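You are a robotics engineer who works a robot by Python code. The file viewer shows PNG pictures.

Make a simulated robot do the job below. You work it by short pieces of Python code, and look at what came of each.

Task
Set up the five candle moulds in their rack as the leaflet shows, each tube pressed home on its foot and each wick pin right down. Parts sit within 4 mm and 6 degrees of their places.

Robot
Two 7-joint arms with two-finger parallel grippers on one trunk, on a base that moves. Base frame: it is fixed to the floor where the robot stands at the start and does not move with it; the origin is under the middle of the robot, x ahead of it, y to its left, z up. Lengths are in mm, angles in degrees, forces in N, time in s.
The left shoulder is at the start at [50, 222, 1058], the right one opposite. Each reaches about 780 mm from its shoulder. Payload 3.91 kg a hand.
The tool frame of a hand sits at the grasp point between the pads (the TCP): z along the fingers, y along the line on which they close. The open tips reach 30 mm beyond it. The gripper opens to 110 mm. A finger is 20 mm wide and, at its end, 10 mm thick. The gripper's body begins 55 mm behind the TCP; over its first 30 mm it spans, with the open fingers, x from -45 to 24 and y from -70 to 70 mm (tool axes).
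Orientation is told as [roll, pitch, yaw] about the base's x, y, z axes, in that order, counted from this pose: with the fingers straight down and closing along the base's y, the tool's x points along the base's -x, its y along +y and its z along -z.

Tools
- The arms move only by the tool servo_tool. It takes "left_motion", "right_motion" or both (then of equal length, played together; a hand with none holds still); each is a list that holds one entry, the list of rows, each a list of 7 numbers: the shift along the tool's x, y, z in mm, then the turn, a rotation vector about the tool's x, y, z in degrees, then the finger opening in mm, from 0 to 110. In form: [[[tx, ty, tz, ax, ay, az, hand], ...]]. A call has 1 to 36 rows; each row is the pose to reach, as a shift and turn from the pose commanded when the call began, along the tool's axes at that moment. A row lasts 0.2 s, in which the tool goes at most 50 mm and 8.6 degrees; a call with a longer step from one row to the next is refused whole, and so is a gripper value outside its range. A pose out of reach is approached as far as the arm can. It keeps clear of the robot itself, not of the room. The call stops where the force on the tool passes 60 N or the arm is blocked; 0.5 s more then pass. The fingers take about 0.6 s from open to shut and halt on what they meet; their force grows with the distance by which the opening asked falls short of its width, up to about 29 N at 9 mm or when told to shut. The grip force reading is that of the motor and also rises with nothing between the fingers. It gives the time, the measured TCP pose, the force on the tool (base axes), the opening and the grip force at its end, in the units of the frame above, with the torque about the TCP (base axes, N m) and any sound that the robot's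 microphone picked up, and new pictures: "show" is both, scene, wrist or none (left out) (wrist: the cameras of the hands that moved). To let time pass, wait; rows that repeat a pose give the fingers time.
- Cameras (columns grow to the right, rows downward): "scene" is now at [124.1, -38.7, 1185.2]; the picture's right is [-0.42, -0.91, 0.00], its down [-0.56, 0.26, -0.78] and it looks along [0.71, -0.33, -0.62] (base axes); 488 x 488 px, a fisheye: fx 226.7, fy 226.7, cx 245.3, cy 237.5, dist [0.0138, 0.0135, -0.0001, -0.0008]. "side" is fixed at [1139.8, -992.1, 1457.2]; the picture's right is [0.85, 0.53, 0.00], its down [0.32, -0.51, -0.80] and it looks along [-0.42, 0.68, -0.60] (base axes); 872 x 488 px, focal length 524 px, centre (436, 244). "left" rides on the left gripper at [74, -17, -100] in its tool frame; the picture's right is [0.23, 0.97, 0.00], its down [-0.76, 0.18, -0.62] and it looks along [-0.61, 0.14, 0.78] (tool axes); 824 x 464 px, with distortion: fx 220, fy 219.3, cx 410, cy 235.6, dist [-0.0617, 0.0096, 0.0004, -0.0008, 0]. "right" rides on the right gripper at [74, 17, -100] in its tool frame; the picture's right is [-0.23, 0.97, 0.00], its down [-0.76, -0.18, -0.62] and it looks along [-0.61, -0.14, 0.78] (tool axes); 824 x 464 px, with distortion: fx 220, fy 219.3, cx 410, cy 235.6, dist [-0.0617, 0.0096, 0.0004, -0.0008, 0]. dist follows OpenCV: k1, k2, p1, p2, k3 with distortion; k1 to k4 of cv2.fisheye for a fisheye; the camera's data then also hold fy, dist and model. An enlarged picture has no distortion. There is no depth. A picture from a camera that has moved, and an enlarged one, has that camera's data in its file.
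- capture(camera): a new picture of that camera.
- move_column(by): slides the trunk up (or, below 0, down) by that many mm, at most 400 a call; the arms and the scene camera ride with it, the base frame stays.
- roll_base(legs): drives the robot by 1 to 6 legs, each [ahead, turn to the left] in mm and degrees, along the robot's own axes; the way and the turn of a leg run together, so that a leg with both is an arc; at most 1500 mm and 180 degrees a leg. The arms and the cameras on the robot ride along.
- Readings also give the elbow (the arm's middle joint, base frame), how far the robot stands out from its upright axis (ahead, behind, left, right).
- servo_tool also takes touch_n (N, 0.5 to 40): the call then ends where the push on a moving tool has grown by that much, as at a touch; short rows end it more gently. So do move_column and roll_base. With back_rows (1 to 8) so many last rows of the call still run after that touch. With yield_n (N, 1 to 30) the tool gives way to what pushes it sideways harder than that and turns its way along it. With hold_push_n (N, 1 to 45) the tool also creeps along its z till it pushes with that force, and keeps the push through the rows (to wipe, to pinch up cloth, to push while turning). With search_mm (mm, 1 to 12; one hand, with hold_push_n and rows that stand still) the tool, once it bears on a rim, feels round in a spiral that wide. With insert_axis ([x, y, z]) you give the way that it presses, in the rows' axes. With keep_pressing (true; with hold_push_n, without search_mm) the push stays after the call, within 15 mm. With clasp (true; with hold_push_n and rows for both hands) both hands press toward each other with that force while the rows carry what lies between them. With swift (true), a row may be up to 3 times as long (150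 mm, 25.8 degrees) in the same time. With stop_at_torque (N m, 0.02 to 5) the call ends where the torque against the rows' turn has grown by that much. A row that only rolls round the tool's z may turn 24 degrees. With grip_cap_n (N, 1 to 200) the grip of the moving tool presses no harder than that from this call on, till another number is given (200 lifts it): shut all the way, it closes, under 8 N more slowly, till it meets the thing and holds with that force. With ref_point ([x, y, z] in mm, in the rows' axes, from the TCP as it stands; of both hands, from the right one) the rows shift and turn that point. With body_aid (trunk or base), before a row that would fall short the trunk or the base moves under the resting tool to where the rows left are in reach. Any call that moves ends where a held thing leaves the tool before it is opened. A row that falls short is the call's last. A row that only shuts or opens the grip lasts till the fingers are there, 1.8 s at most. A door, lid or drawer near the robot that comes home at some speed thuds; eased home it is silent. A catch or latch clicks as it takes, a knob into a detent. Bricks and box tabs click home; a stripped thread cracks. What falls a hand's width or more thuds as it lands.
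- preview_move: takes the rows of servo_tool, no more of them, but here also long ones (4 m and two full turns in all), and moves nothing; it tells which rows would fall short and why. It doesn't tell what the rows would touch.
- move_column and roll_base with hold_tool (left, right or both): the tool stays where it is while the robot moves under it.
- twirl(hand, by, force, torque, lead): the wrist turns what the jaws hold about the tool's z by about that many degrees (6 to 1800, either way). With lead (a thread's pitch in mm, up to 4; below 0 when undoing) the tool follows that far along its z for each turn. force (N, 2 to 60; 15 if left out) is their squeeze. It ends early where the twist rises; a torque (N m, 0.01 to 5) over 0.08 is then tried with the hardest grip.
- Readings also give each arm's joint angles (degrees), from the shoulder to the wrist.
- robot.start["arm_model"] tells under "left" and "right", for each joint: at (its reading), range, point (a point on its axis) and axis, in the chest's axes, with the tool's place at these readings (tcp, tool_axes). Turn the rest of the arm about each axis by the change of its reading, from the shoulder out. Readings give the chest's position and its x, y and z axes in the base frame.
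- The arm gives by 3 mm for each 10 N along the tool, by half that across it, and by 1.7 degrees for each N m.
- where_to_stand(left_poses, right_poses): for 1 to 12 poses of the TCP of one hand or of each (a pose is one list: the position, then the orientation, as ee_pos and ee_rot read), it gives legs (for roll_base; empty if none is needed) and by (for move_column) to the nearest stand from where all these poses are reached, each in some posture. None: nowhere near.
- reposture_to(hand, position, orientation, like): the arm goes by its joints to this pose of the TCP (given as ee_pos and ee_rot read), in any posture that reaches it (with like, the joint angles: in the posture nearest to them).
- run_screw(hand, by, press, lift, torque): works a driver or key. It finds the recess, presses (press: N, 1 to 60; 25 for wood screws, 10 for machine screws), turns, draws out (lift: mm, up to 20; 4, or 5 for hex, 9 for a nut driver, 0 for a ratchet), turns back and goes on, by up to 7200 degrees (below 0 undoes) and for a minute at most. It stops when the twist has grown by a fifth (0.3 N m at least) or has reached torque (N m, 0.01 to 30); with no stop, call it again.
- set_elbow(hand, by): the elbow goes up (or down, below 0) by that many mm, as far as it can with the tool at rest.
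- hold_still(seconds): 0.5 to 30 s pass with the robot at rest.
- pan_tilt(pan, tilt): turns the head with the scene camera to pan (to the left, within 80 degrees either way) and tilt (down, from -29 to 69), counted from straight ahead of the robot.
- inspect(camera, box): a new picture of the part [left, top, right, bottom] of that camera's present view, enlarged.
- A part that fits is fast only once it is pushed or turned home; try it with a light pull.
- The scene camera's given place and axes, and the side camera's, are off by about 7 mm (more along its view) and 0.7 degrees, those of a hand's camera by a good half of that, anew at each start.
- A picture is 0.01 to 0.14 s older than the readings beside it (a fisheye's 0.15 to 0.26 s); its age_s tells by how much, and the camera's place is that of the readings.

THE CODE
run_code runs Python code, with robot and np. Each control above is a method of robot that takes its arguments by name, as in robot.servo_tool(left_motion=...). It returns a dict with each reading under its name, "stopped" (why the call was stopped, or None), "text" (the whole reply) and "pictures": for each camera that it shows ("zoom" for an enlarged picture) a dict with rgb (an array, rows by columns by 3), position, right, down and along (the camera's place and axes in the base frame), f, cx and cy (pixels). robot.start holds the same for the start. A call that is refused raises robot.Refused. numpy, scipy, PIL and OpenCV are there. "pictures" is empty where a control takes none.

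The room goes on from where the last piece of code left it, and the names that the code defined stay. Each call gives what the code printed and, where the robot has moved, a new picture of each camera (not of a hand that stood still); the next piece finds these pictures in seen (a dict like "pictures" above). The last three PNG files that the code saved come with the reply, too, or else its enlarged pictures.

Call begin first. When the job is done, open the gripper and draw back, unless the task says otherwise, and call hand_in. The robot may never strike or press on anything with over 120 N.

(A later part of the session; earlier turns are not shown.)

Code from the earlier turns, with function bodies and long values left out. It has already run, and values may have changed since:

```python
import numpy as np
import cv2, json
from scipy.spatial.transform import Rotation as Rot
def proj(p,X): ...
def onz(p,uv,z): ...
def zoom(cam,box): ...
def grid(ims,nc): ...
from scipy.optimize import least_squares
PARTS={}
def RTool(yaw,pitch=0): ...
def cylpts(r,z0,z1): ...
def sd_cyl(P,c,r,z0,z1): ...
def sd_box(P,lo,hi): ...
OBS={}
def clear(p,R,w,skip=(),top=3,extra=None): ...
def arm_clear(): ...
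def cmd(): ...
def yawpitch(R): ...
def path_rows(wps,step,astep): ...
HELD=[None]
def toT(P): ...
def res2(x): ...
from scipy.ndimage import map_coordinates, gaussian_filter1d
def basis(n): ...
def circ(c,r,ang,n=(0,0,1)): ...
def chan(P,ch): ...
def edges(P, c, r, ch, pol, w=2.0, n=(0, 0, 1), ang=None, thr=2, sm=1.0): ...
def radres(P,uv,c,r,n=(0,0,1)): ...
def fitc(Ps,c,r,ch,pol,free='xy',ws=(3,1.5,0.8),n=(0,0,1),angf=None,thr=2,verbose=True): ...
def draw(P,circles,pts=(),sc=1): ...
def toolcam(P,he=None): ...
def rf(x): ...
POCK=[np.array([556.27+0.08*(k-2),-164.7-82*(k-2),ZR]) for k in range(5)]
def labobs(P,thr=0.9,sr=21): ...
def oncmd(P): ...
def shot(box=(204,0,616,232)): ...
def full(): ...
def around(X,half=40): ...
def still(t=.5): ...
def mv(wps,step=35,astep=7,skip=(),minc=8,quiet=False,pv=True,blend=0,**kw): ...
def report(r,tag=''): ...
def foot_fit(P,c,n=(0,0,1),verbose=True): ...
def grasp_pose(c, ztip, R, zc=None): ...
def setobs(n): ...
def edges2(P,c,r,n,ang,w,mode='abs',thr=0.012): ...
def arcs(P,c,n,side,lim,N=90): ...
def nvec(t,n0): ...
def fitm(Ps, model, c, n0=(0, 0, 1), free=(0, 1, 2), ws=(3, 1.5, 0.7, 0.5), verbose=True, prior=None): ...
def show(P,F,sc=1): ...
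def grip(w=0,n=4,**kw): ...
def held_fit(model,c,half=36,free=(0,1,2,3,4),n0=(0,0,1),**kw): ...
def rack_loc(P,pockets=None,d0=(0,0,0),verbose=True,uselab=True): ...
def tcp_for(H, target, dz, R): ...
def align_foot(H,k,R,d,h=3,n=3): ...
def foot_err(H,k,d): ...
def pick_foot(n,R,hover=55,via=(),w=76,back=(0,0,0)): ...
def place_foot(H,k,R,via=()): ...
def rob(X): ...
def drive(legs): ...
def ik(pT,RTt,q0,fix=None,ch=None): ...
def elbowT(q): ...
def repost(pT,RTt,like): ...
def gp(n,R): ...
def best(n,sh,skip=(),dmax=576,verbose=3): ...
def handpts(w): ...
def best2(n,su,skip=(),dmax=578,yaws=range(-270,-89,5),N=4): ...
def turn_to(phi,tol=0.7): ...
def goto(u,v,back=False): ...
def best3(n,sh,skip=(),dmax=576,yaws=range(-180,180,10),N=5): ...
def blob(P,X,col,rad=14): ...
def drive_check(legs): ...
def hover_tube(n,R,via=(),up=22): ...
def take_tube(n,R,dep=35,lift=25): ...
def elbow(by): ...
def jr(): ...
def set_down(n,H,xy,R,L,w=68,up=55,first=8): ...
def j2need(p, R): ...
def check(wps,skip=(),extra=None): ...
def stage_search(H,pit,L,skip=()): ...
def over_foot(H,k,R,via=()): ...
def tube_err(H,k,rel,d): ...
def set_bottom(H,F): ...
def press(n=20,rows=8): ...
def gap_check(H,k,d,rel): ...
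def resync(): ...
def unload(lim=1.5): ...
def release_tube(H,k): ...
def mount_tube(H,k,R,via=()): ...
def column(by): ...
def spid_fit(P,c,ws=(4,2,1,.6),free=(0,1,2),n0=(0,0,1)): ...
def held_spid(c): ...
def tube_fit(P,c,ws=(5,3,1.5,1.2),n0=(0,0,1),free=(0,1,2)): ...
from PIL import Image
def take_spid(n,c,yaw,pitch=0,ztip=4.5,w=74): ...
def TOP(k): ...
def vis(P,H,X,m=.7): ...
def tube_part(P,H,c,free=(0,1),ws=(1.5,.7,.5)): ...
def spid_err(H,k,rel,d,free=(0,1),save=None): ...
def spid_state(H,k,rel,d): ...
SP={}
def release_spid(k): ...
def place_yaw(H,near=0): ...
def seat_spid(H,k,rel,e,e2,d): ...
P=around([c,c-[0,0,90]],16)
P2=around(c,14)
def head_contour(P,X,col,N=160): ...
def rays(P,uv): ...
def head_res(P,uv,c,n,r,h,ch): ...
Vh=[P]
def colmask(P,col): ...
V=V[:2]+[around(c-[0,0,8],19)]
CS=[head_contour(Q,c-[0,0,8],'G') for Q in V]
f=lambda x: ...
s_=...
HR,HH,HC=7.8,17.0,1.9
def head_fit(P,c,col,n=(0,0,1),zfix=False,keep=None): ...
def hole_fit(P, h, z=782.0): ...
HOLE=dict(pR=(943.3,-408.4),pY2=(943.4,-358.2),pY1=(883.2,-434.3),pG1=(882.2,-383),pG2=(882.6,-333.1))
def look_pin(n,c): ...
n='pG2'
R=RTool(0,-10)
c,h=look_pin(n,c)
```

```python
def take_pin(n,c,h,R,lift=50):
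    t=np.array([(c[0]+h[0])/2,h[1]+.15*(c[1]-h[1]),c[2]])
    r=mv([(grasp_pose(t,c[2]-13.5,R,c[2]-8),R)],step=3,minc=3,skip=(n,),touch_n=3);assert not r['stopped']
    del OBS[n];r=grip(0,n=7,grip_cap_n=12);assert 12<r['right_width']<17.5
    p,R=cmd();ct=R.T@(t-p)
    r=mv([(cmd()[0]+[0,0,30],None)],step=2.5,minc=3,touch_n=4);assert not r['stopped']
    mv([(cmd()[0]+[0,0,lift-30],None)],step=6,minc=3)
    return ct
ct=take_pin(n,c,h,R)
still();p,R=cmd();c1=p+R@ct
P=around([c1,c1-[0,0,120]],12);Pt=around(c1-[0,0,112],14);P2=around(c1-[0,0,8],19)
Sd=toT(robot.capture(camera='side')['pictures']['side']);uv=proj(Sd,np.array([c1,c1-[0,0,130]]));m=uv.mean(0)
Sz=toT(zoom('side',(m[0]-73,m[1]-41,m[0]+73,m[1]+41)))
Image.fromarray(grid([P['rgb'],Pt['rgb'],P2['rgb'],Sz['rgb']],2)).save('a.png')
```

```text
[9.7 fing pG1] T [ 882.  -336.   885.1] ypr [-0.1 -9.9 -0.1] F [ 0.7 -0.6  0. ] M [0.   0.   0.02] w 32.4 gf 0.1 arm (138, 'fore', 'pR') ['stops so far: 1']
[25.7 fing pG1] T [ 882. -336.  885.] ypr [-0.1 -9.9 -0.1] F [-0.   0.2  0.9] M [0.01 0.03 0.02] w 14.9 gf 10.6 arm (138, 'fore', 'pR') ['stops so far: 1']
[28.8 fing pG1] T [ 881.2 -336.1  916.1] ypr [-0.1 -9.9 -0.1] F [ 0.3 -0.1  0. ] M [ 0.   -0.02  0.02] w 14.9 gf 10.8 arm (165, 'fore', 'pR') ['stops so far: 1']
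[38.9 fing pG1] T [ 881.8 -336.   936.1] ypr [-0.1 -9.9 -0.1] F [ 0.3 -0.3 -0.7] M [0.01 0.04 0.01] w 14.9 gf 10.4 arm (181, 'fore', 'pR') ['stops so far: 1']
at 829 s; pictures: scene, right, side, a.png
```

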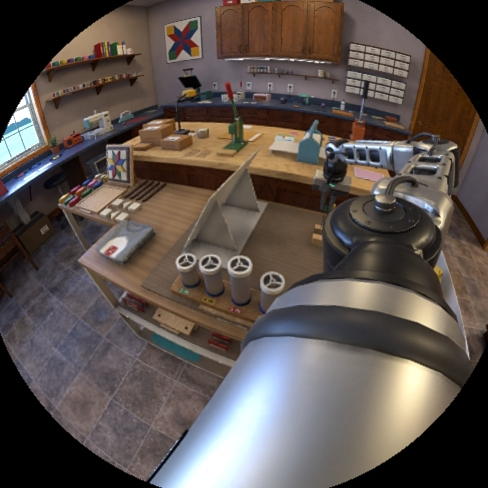

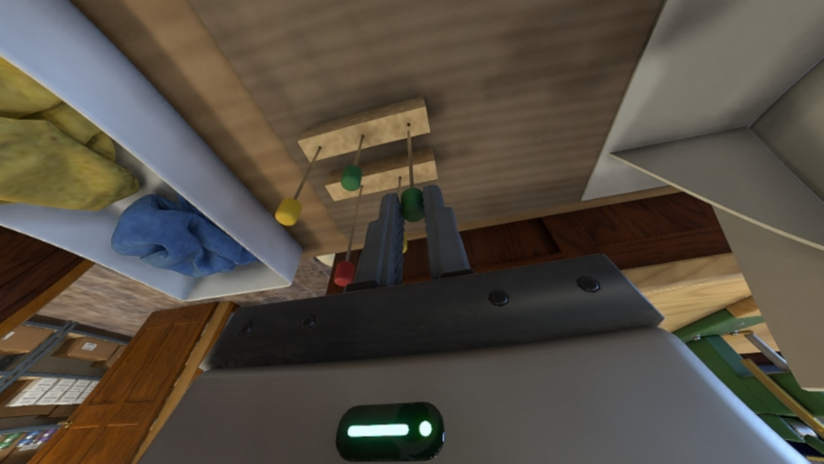

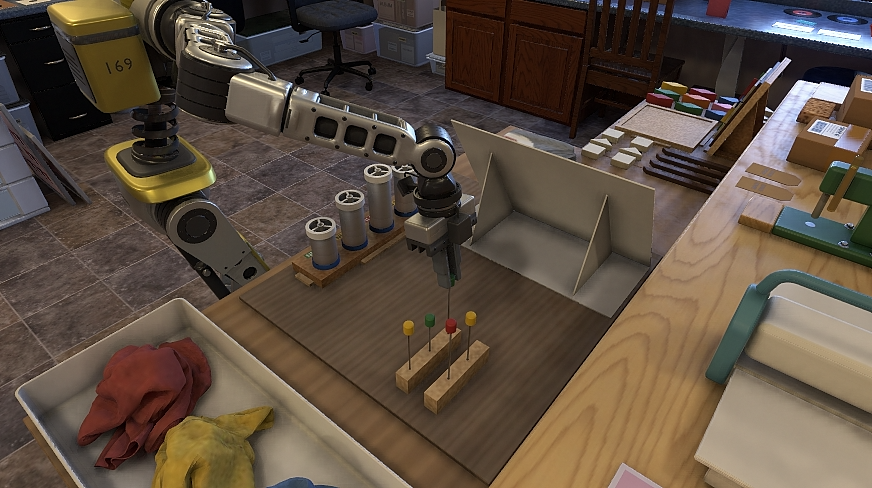

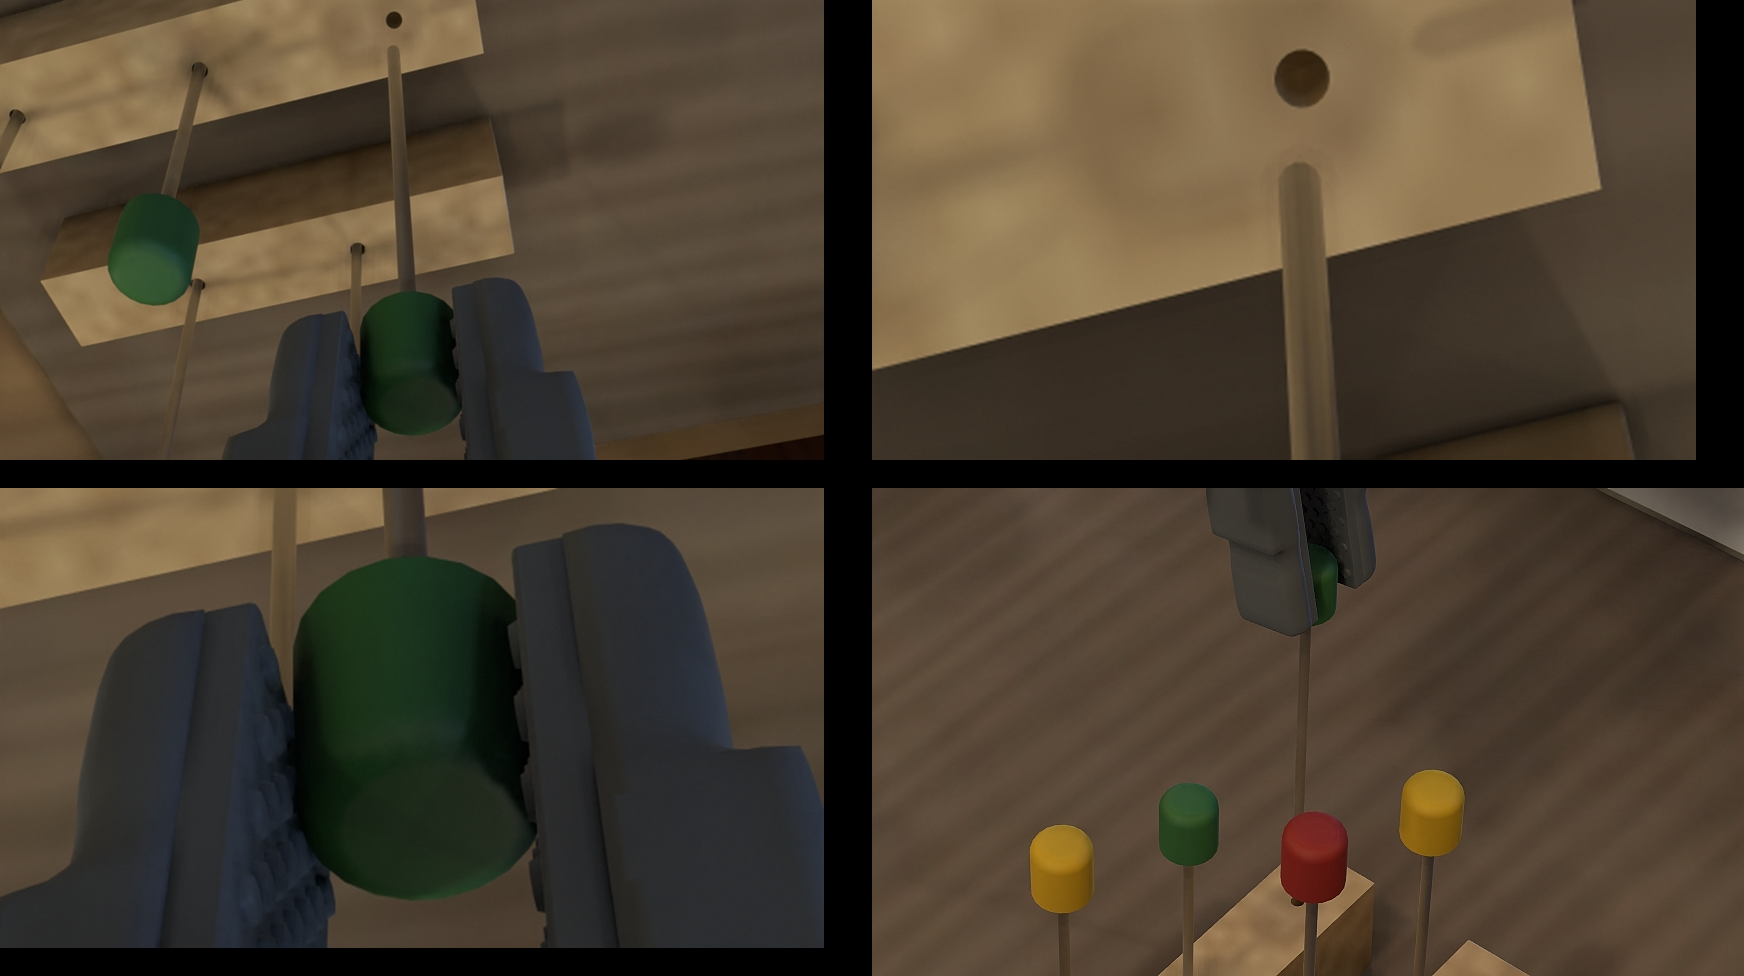

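```python
p,R=cmd()
def keep_held(P):
    p,R=P['cmd']
    def k(uv):
        D=rays(P,uv);o=P['position'];cc=p+R@ct-[0,0,8];t=D@(cc-o);Q=(o+D*t[:,None]-p)@R;return abs(Q[:,1])<6.3
    return k
Fh=head_fit(P2,c1,'G',keep=keep_held(P2));print('head tool',R.T@(Fh['c']-p),ct)
tipray=R.T@rays(Pt,[427.8,183])[0];print('tip ray (tool)',tipray,'hole',onz(Pt,np.array([430.,78.]),782))
for L in(108,110,112,114,116):
    o=Pt['position'];D=R@tipray;t=(Fh['c'][2]-L-o[2])/D[2];print(L,(o+D*t-Fh['c']).round(2))
ct=R.T@(Fh['c']-p);HELD[0]=np.array([ct+R.T@[0,0,-z] for z in np.arange(0,120,4)])
mv([(p+[0,0,10],None),(p+[-80,10,25],None)],step=14,minc=10)
still();p,R=cmd();c1=p+R@ct
uv=proj(Sd,np.array([c1,c1-[0,0,120]]));m=uv.mean(0)
Sz=toT(zoom('side',(m[0]-73,m[1]-41,m[0]+73,m[1]+41)))
Pt2=around(c1-[0,0,112],14)
im=Sz['rgb'];im=np.clip((im.astype(float)-30)*2.6,0,255).astype(np.uint8)
print(proj(Sz,np.array([c1,c1-[0,0,17],c1-[0,0,112]])))
Image.fromarray(cv2.resize(im[:,250:620],None,fx=2,fy=2,interpolation=cv2.INTER_CUBIC)).save('a.png');Image.fromarray(Pt2['rgb']).save('b.png')
```

```text
head [ 883.36 -334.72  920.19] inl 71 / 78
head tool [-0.43  0.19 15.88] [-1.39  0.   16.54]
tip ray (tool) [-0.21 -0.06  0.98] hole [ 883.43 -332.93  782.  ]
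108 [  -5.07    1.77 -108.  ]
110 [  -4.25    1.65 -110.  ]
112 [  -3.42    1.53 -112.  ]
114 [  -2.6     1.41 -114.  ]
116 [  -1.78    1.28 -116.  ]
[30.2 held b1] T [ 801.4 -324.5  960.3] ypr [-0.1 -9.9 -0.1] F [0.2 0.1 0.1] M [ 0.01  0.02 -0.01] w 14.9 gf 10.8 arm (242, 'fore', 'pY1') ['stops so far: 1']
[[437.06  87.34]
 [438.46 136.47]
 [445.73 390.85]]
at 831 s; pictures: scene, right, side, a.png, b.png
```

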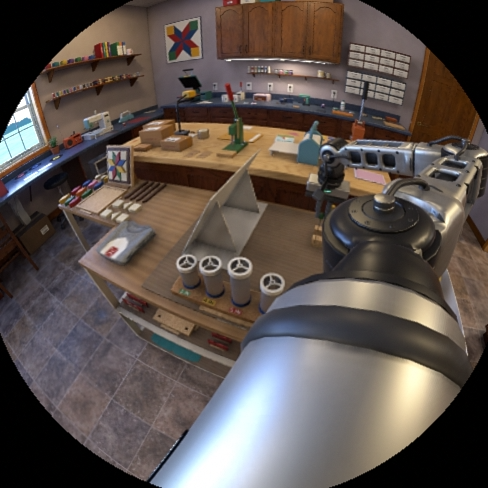

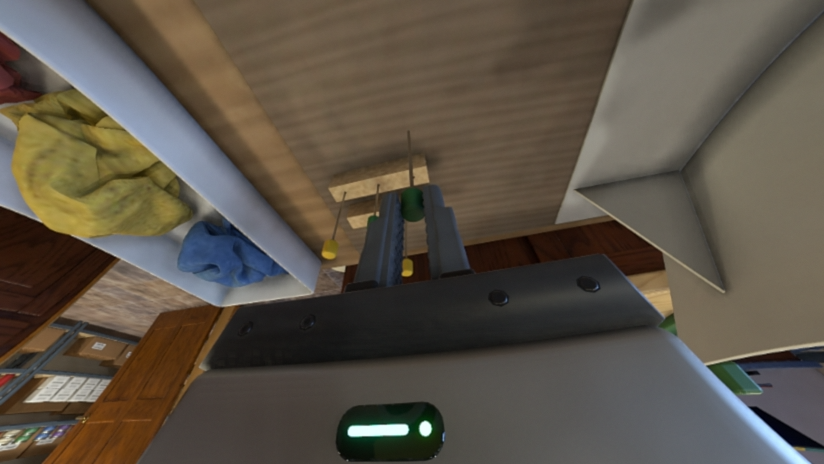

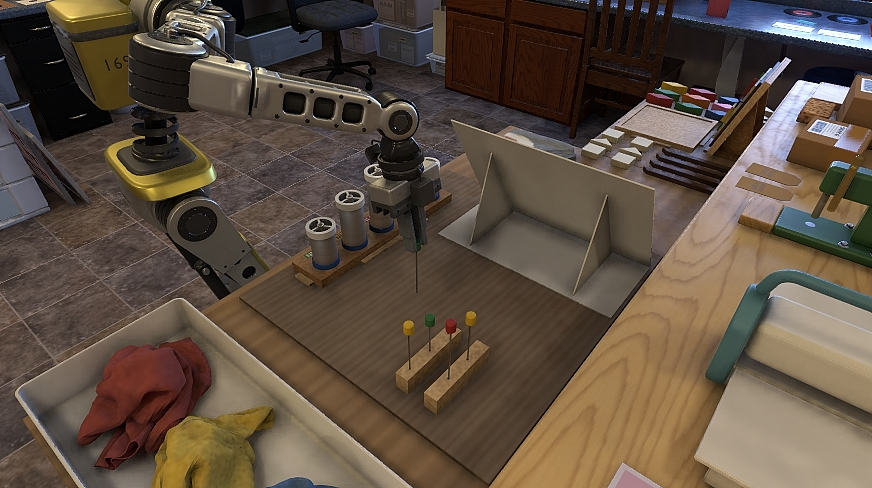

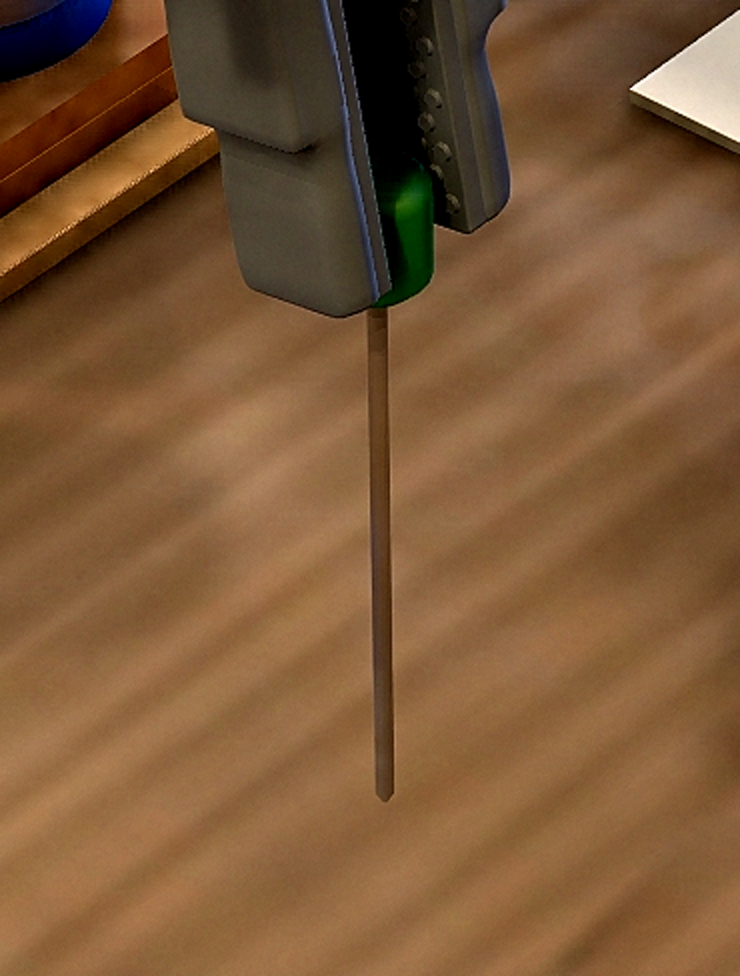

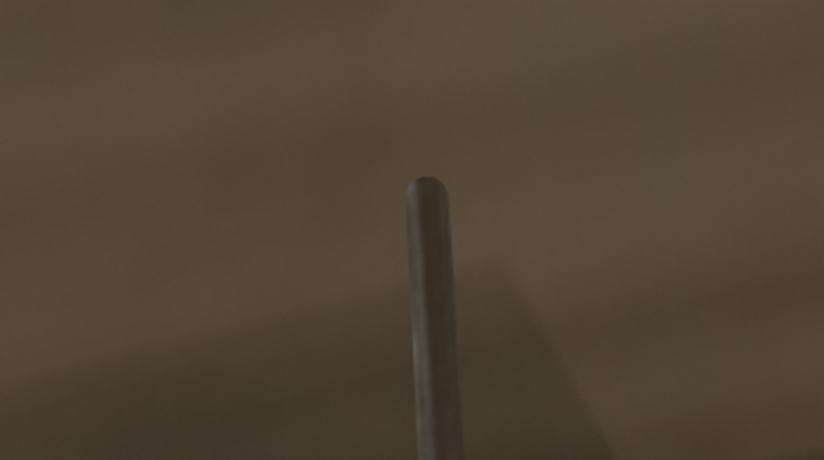

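```python
def closest(o1,d1,o2,d2):
    t=np.linalg.lstsq(np.c_[d1,-d2],o2-o1,rcond=None)[0];return o1+t[0]*d1,o2+t[1]*d2
A,B=closest(Pt2['position'],rays(Pt2,[427.6,197.5])[0],Sz['position'],rays(Sz,[442.4,395.3])[0]);print(A-c1,B-c1,R.T@rays(Pt2,[427.6,197.5])[0],tipray)
def shaft_line(P,a,b,w=3.0,N=50,t0=0.,t1=1.):
    # centre points of a thin rod near the line a-b, from its two edges
    g=cv2.GaussianBlur(np.log(P['rgb'].astype(np.float32)+12),(0,0),1.0);out=[]
    for t in np.linspace(t0,t1,N):
        X=a+(b-a)*t;s=np.cross(b-a,X-P['position']);s/=np.linalg.norm(s);xs=np.arange(-w-1.6,w+1.61,.04)
        uv=proj(P,X+xs[:,None]*s)
        if uv.min()<3 or uv[:,0].max()>g.shape[1]-4 or uv[:,1].max()>g.shape[0]-4: continue
        Vv=np.stack([map_coordinates(g[...,k],[uv[:,1],uv[:,0]],order=1) for k in range(3)],-1);D=np.linalg.norm(np.gradient(gaussian_filter1d(Vv,2.5,axis=0),axis=0),axis=1)
        m=75;sc=np.sqrt(D[:-m]*D[m:]);i=sc.argmax();out.append((t,xs[i]+1.5,sc[i]))
    return np.array(out)
o=shaft_line(Sz,c1-[0,0,25],c1-[0,0,110]);print(o[::4].round(3))
```

```text
[  -1.92    1.29 -115.59] [  -2.2     0.92 -115.68] [-0.21 -0.06  0.98] [-0.21 -0.06  0.98]
[[ 0.   -0.26  0.03]
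 [ 0.08 -0.34  0.02]
 [ 0.16 -0.46  0.02]
 [ 0.24 -0.46  0.02]
 [ 0.33 -0.54  0.03]
 [ 0.41 -0.66  0.03]
 [ 0.49 -0.7   0.02]
 [ 0.57 -0.7   0.03]
 [ 0.65 -0.82  0.03]
 [ 0.73 -0.94  0.03]
 [ 0.82 -0.9   0.02]
 [ 0.9  -0.98  0.02]
 [ 0.98 -1.14  0.02]]
at 831 s; pictures: none, as the robot has not moved
```

```python
LSH={'G':115.6,'Y':141.0,'R':166.4};APEX=2.3;HUB=3.5
NT=np.array([.005,0,1.]);NT/=np.linalg.norm(NT)
def pin_H(ct,tt,col):
    nt=(ct-tt)/np.linalg.norm(ct-tt);H=dict(ct=ct,nt=nt,L=np.linalg.norm(ct-tt)+APEX,col=col)
    HELD[0]=np.array([ct-z*nt for z in np.linspace(0,H['L'],40)]);return H
def upright(H,R):
    a=R@H['nt'];v=np.cross(a,NT);return Rot.from_rotvec(v).as_matrix()@R
p,R=cmd();H=pin_H(ct,R.T@((A*.7+B*.3)-p),'G');print(H)
def HUBP(k): return POCK[k]+SP[k]+[0,0,HUB]
k=0;R=upright(H,RTool(0,-10));print(yawpitch(R))
mv([(tcp_for(H,[720,-270,945],-H['L'],R),R),(tcp_for(H,[570,-150,950],-H['L'],R),R),(tcp_for(H,[552,-40,935],-H['L'],R),R)],step=16,minc=15,blend=.4);jr()
mv([(tcp_for(H,HUBP(k)+[0,0,50],-H['L'],R),R),(tcp_for(H,HUBP(k)+[0,0,12],-H['L'],R),R)],step=10,minc=5,blend=.4);jr()
def pin_err(H,k,d,S=None,direct=True):
    still();Pw=shot();d=rack_loc(Pw,pockets=(),d0=d,verbose=False);p,R=cmd();t=HUBP(k)+d
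    tip=p+R@(H['ct']-H['L']*H['nt']);n=R@H['nt'];x=tip+n*(t[2]-tip[2])/n[2];e=np.r_[(x-t)[:2],tip[2]-t[2]];sd=np.full(3,np.nan)
    P=around([t,t+[0,0,10]],33)
    if direct:
        F=fitm([P],[(29.3,0,'-',0,0),(22.35,0,'+',0,0)],t-[0,0,HUB],ws=(2.5,1.2,.6,.5),free=(0,1),verbose=False);sd=F['c']-(t-[0,0,HUB]);inl=F['inl']
    else: inl=0
    print('  pin vs rest hub',e.round(2),' spider moved',sd[:2].round(2),inl)
    if S is not None: S.append(draw(P,[(t+np.nan_to_num(sd),6.8),(t+np.nan_to_num(sd),4.5)],[proj(P,tip)]))
    return e,sd,d
S=[];still();d=rack_loc(shot(),pockets=());e,sd,d=pin_err(H,k,d,S)
t=HUBP(k)+d;uv=proj(Sd,t);Sz=toT(zoom('side',(uv[0]-73,uv[1]-55,uv[0]+73,uv[1]+27)))
Image.fromarray(grid(S+[Sz['rgb']],2)).save('a.png')
```

```text
{'ct': array([-0.43,  0.19, 15.88]), 'nt': array([-0.19, -0.01, -0.98]), 'L': np.float64(117.94068817406115), 'col': 'G'}
[  0.11 -10.71  -0.59]
[28.8 held m2] T [ 550.5  -39.8 1068.4] ypr [  0.  -10.7  -0.2] F [0.4 0.4 0.4] M [ 0.02  0.   -0.03] w 14.9 gf 10.9 arm (188, 'fore', 'leaf') ['stops so far: 1']
   q [84.0, 67.6, -69.4, 111.2, -95.8, 111.0, -57.7] elbow [ 659. -280. 1178.]
[10.2 held m0] T [ 554.9   -0.3 1011. ] ypr [  0.  -10.6  -0.9] F [ 0.7 -0.1  0.6] M [ 0.02 -0.05  0.02] w 14.9 gf 10.6 arm (141, 'fore', 'leaf') ['stops so far: 1']
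   q [78.1, 62.3, -73.1, 102.9, -103.1, 103.6, -60.8] elbow [ 649. -254. 1159.]
  rack d [-0.6   0.74 -1.36] pockets [] labs [(2, [0.0, 0.0]), (3, [0.0, 0.1]), (4, [0.1, -0.1]), (5, [0.0, -0.0]), (6, [-0.1, -0.2]), (7, [-0.1, -0.1]), (8, [0.0, 0.0]), (9, [-0.2, 0.1])]
  pin vs rest hub [ 0.99 -0.54 13.26]  spider moved [ 0.6  -0.37] 212
at 841 s; pictures: scene, right, side, a.png
```

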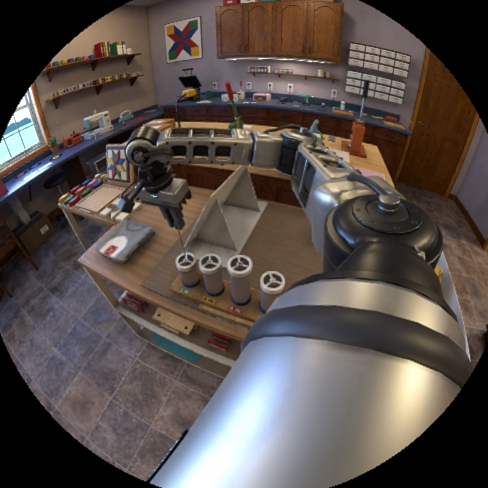

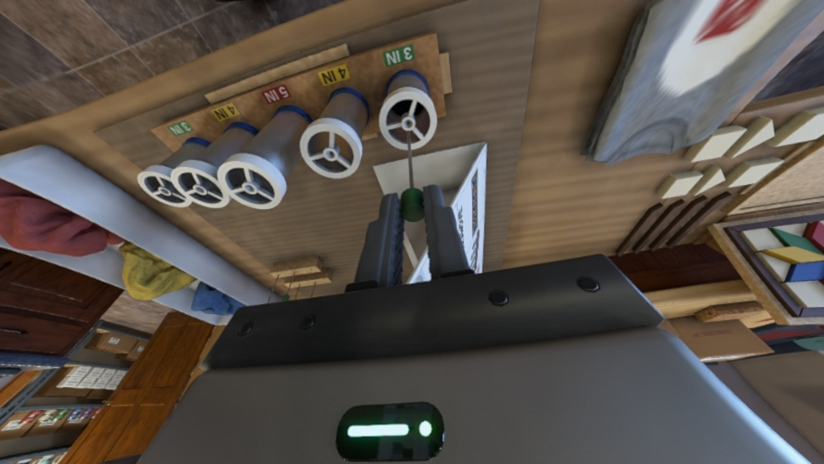

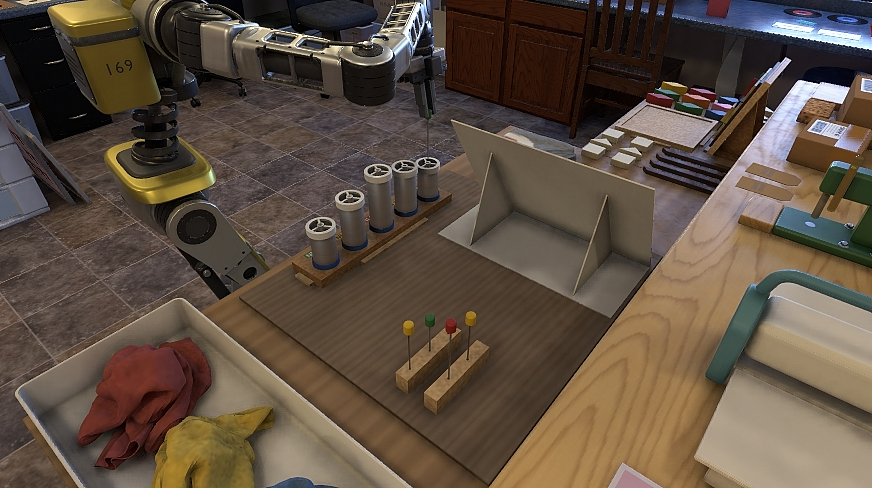

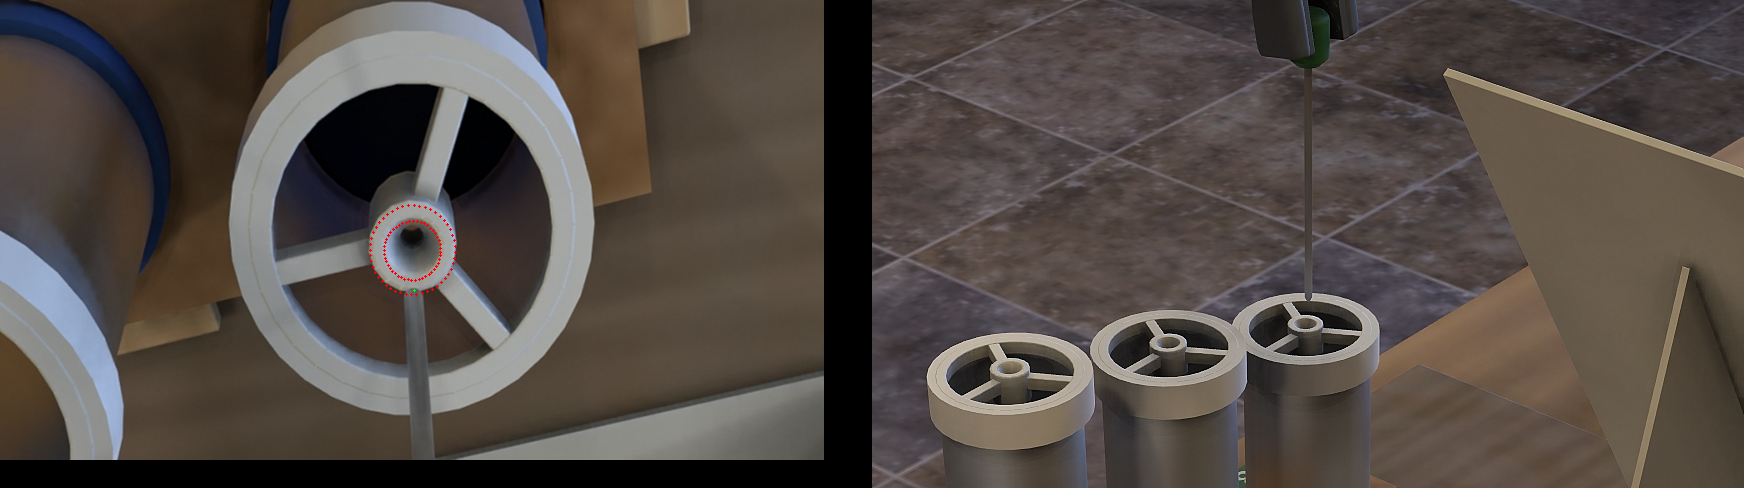

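```python
t=HUBP(k)+d+sd;P=around([t],16)
for z in(1.5,2,2.5,3,3.5):
    F=fitm([P],[(6.8,0,'abs',0,0),(4.5,0,'abs',0,0)],t+[0,0,z-3.5],ws=(1.2,.7,.5),free=(0,1),verbose=False);print(z,(F['c']-t).round(2),F['inl'])
HUB=2.0
SP[k][:2]+=sd[:2];S=[]
e,sd,d=pin_err(H,k,d)
mv([(cmd()[0]-e+[-.3,0,3],None)],step=3,minc=-10,touch_n=2);e,sd,d=pin_err(H,k,d,S)
t=HUBP(k)+d;uv=proj(Sd,t);Sz=toT(zoom('side',(uv[0]-37,uv[1]-25,uv[0]+36,uv[1]+16)));S.append(Sz['rgb'][:460,:824])
assert np.linalg.norm(e[:2])<1.8
r=mv([(cmd()[0]-e*[.7,.7,1]+[0,0,-20],None)],step=1.2,minc=-200,touch_n=2);e,sd,d=pin_err(H,k,d,S)
Sz=toT(zoom('side',(uv[0]-37,uv[1]-25,uv[0]+36,uv[1]+16)));S.append(Sz['rgb'][:460,:824])
Image.fromarray(grid(S,2)).save('a.png')
```

```text
1.5 [ 0.23 -0.04 -2.  ] 51
2 [ 0.05 -0.02 -1.5 ] 51
2.5 [-0.15  0.01 -1.  ] 51
3 [-0.35  0.04 -0.5 ] 53
3.5 [-0.55  0.08  0.  ] 54
  pin vs rest hub [ 0.38 -0.16 14.77]  spider moved [-0.    0.03] 211
[-1.8 held m0] T [554.1  -1.6 998.9] ypr [  0.1 -10.6  -0.9] F [-0.6  0.4 -0.2] M [-0.01 -0.   -0.02] w 14.9 gf 10.2 arm (135, 'fore', 'leaf') ['stops so far: 1']
  pin vs rest hub [-0.24 -1.36  3.65]  spider moved [-0.03  0.03] 209
[-25.4 held m0] T [553.2  -0.8 976.6] ypr [  0.  -10.6  -0.9] F [-1.2 -0.3 -0.7] M [-0.03  0.05  0.01] w 14.9 gf 10.4 arm (121, 'fore', 'leaf') ['stops so far: 1']
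  pin vs rest hub [ -0.27   0.24 -19.92]  spider moved [0.38 0.05] 212
at 848 s; pictures: scene, right, side, a.png
```

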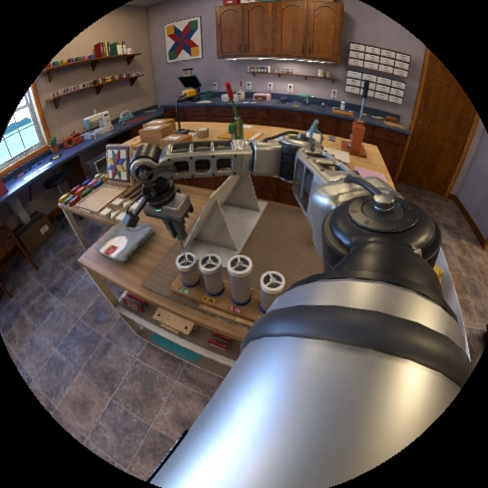

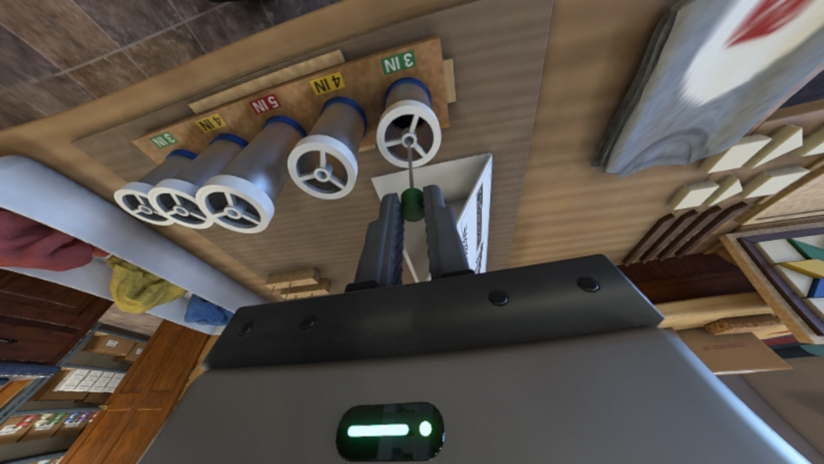

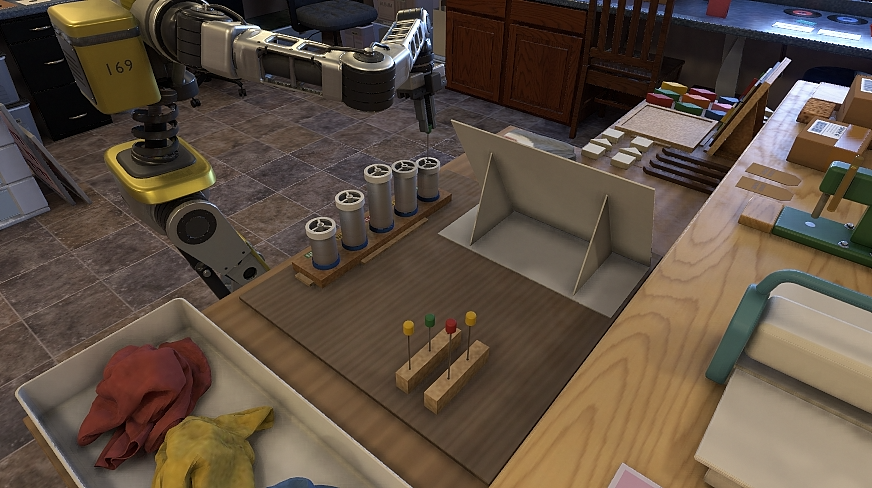

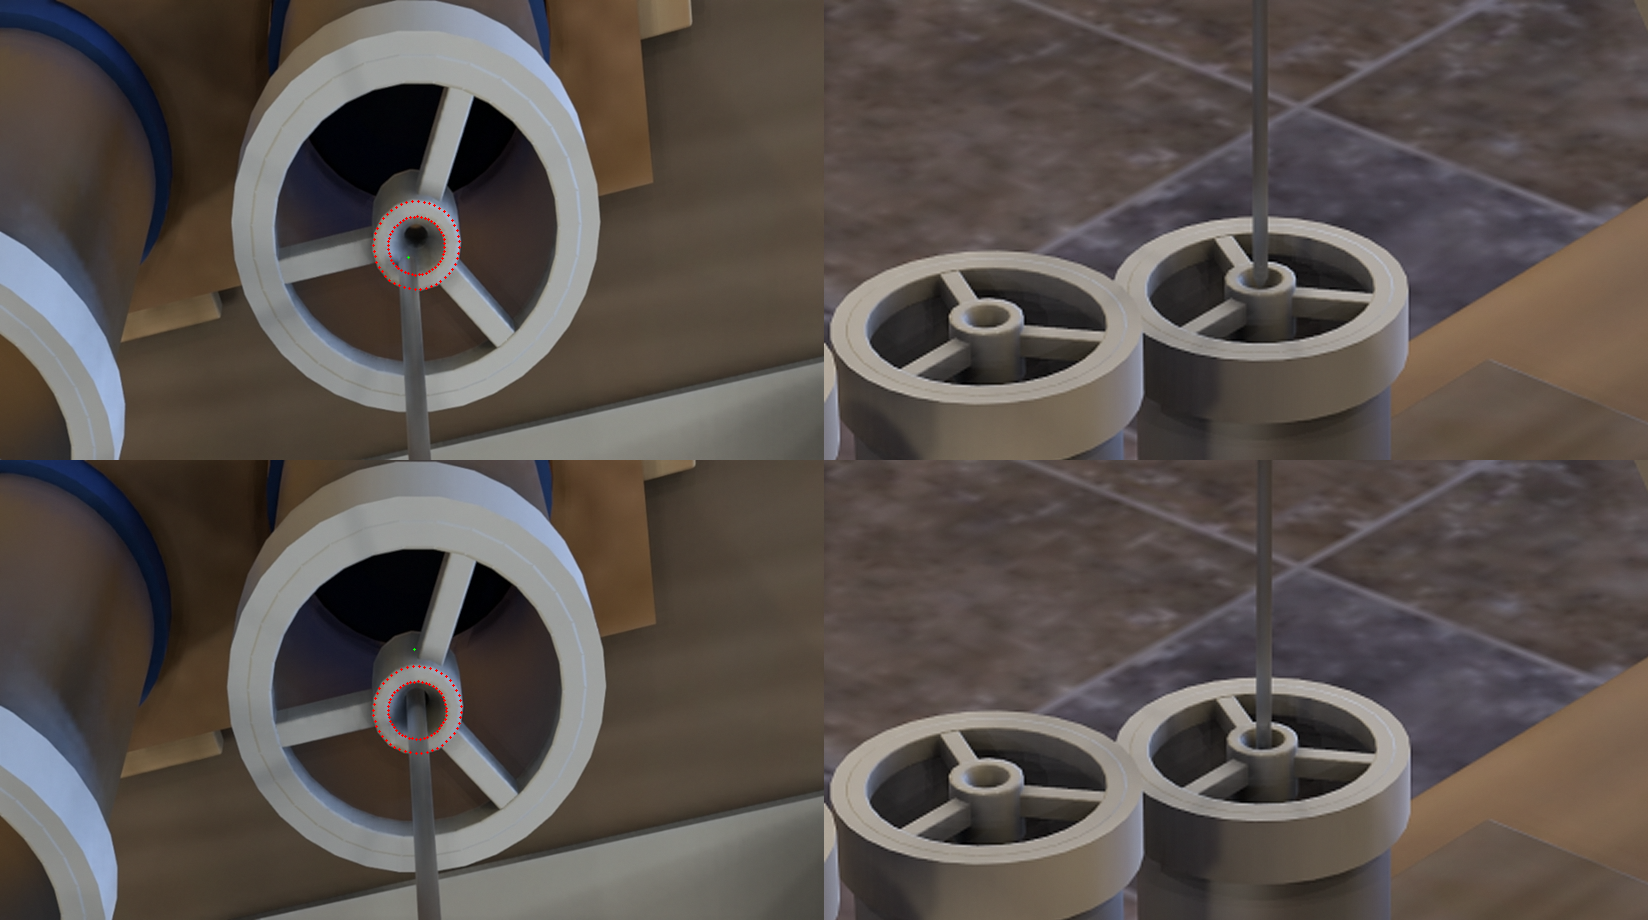

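```python
def feed(H,k,e,d,z,step=2,touch=2.5,S=None,g=.7):
    n=cmd()[1]@H['nt'];dz=z-e[2]
    r=mv([(cmd()[0]-np.r_[e[:2]*g,0]+n*dz/n[2],None)],step=step,minc=-300,touch_n=touch);e,sd,d=pin_err(H,k,d,S);return r,e,sd,d
S=[];LS=H['L']-HH
for z in(-45,-66):
    r,e,sd,d=feed(H,k,e,d,z);assert not r['stopped'] and np.linalg.norm(sd[:2])<2.5
r,e,sd,d=feed(H,k,e,d,-90,1.2,S=S)
if not r['stopped']:
    r,e,sd,d=feed(H,k,e,d,-LS-5,.8,3,S=S)
print('head bottom above hub',e[2]+LS)
t=HUBP(k)+d;uv=proj(Sd,t);Sz=toT(zoom('side',(uv[0]-37,uv[1]-25,uv[0]+36,uv[1]+16)));S.append(Sz['rgb'][:460,:824])
Image.fromarray(grid(S,2)).save('a.png')
```

```text
[-29.0 held m0] T [554.6  -1.2 951.1] ypr [  0.1 -10.7  -0.8] F [-0.3  0.8 -0.1] M [0.05 0.03 0.  ] w 14.9 gf 10.9 arm (107, 'fore', 'leaf') ['stops so far: 1']
  pin vs rest hub [  0.35   0.23 -45.2 ]  spider moved [ 1.2  -0.01] 210
[-29.2 held m0] T [554.3  -1.2 930.4] ypr [ -0.  -10.9  -0.8] F [-0.2  0.6 -0.2] M [0.   0.   0.01] w 14.9 gf 10.6 arm (95, 'fore', 'leaf') ['stops so far: 1']
  pin vs rest hub [ -0.31   0.23 -66.93]  spider moved [0.58 0.08] 176
[-29.4 held m0] T [554.1  -1.7 907.2] ypr [ -0.  -10.9  -0.8] F [-0.4  0.8  0.5] M [-0.03 -0.02  0.01] w 14.9 gf 10.7 arm (84, 'fore', 'leaf') ['stops so far: 1']
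  pin vs rest hub [ -0.61   0.04 -89.11]  spider moved [ 0.52 -0.23] 139
[-29.3 held m0] T [553.3  -0.7 902.6] ypr [ -0.1 -10.9  -0.6] F [-0.5  0.4  0.5] M [ 0.06 -0.01  0.03] w 14.9 gf 11.3 arm (82, 'fore', 'leaf') ['stops so far: 1', "stopped in row 9 (right hand): the force on the tool changed by as much as was asked; the commanded pose now lies on the row's line, as far along as t"]
  pin vs rest hub [ -0.58   0.02 -94.14]  spider moved [ 0.53 -0.07] 139
head bottom above hub 6.797704645278586
at 863 s; pictures: scene, right, side, a.png
```

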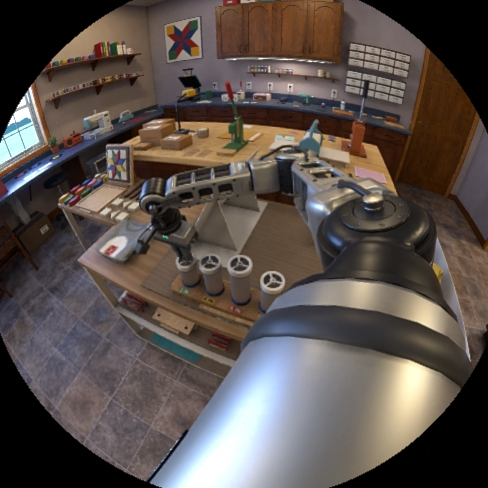

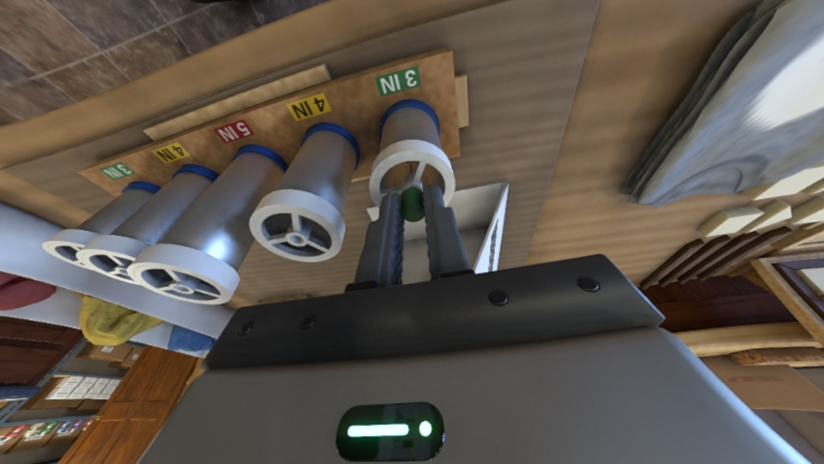

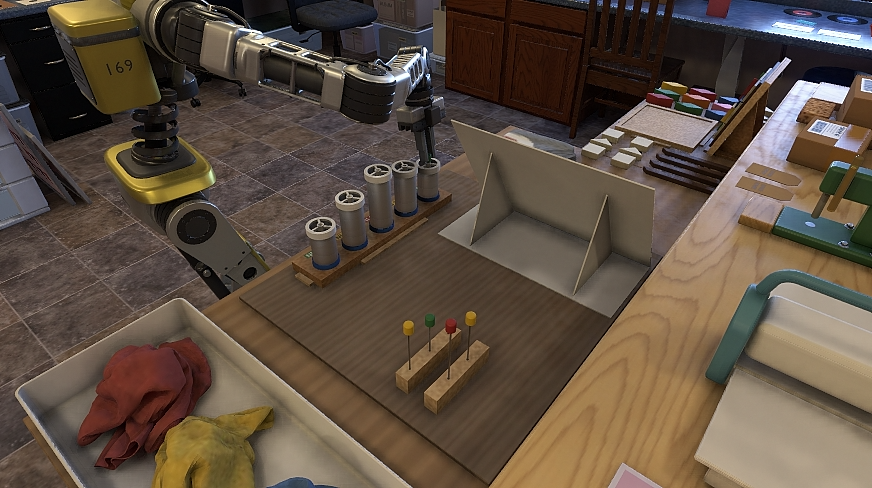

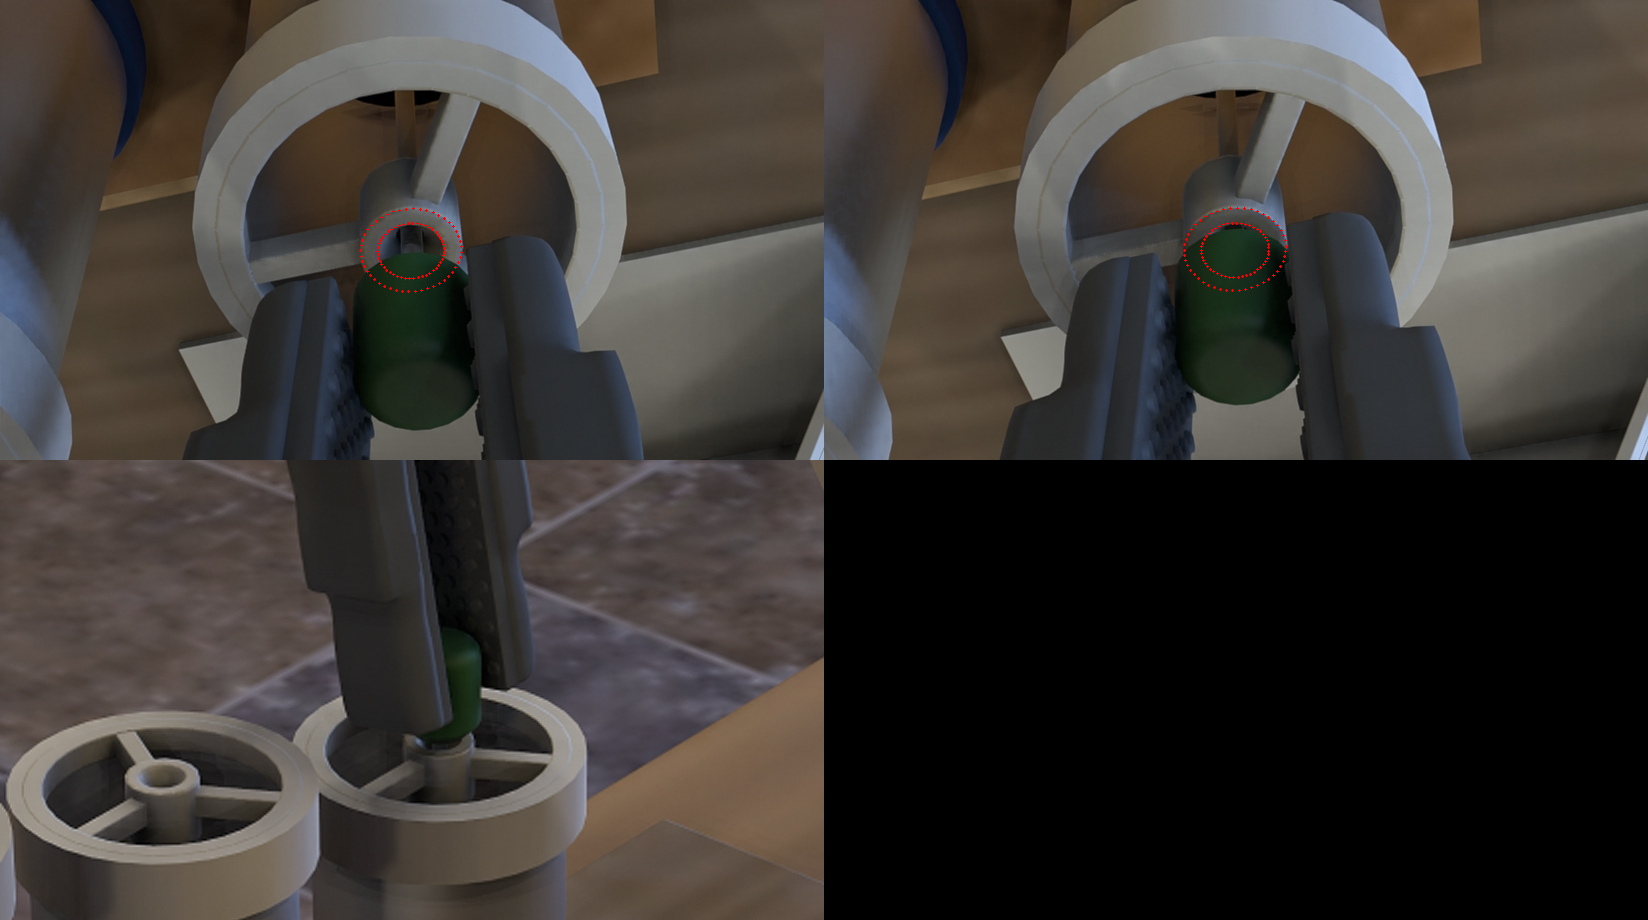

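```python
S=[]
r,e,sd,d=feed(H,k,e,d,-LS-3,.6,7,S=S,g=0);print(r['text'].split('\n')[-3:])
print('head bottom above hub',e[2]+LS)
p,R=cmd();c1=p+R@H['ct'];P2=around(c1-[0,0,8],19);Fh=head_fit(P2,c1,'G',n=R@H['nt'],keep=keep_held(P2));print(R.T@(Fh['c']-p)-H['ct'])
t=HUBP(k)+d;uv=proj(Sd,t);Sz=toT(zoom('side',(uv[0]-37,uv[1]-25,uv[0]+36,uv[1]+16)));S.append(Sz['rgb'][:460,:824])
Image.fromarray(grid(S,2)).save('a.png')
```

```text
[-29.4 held m0] T [552.6  -0.  901.8] ypr [ -0.1 -10.8  -0.6] F [-0.1  0.4  0.5] M [ 0.03  0.   -0.03] w 14.9 gf 10.4 arm (82, 'fore', 'leaf') ['stops so far: 1', "stopped in row 8 (right hand): the force on the tool changed by as much as was asked; the commanded pose now lies on the row's line, as far along as t"]
  pin vs rest hub [ -0.71   0.64 -94.75]  spider moved [0.21 0.45] 128
['head pan, tilt: [-59.9, 42.1]', 'stops so far: 1', "stopped in row 8 (right hand): the force on the tool changed by as much as was asked; the commanded pose now lies on the row's line, as far along as the tool got"]
head bottom above hub 6.190421932745821
  head [556.87  -0.46 886.47] inl 67 / 80
[-0.13 -0.1  -0.19]
at 865 s; pictures: scene, side, a.png
```

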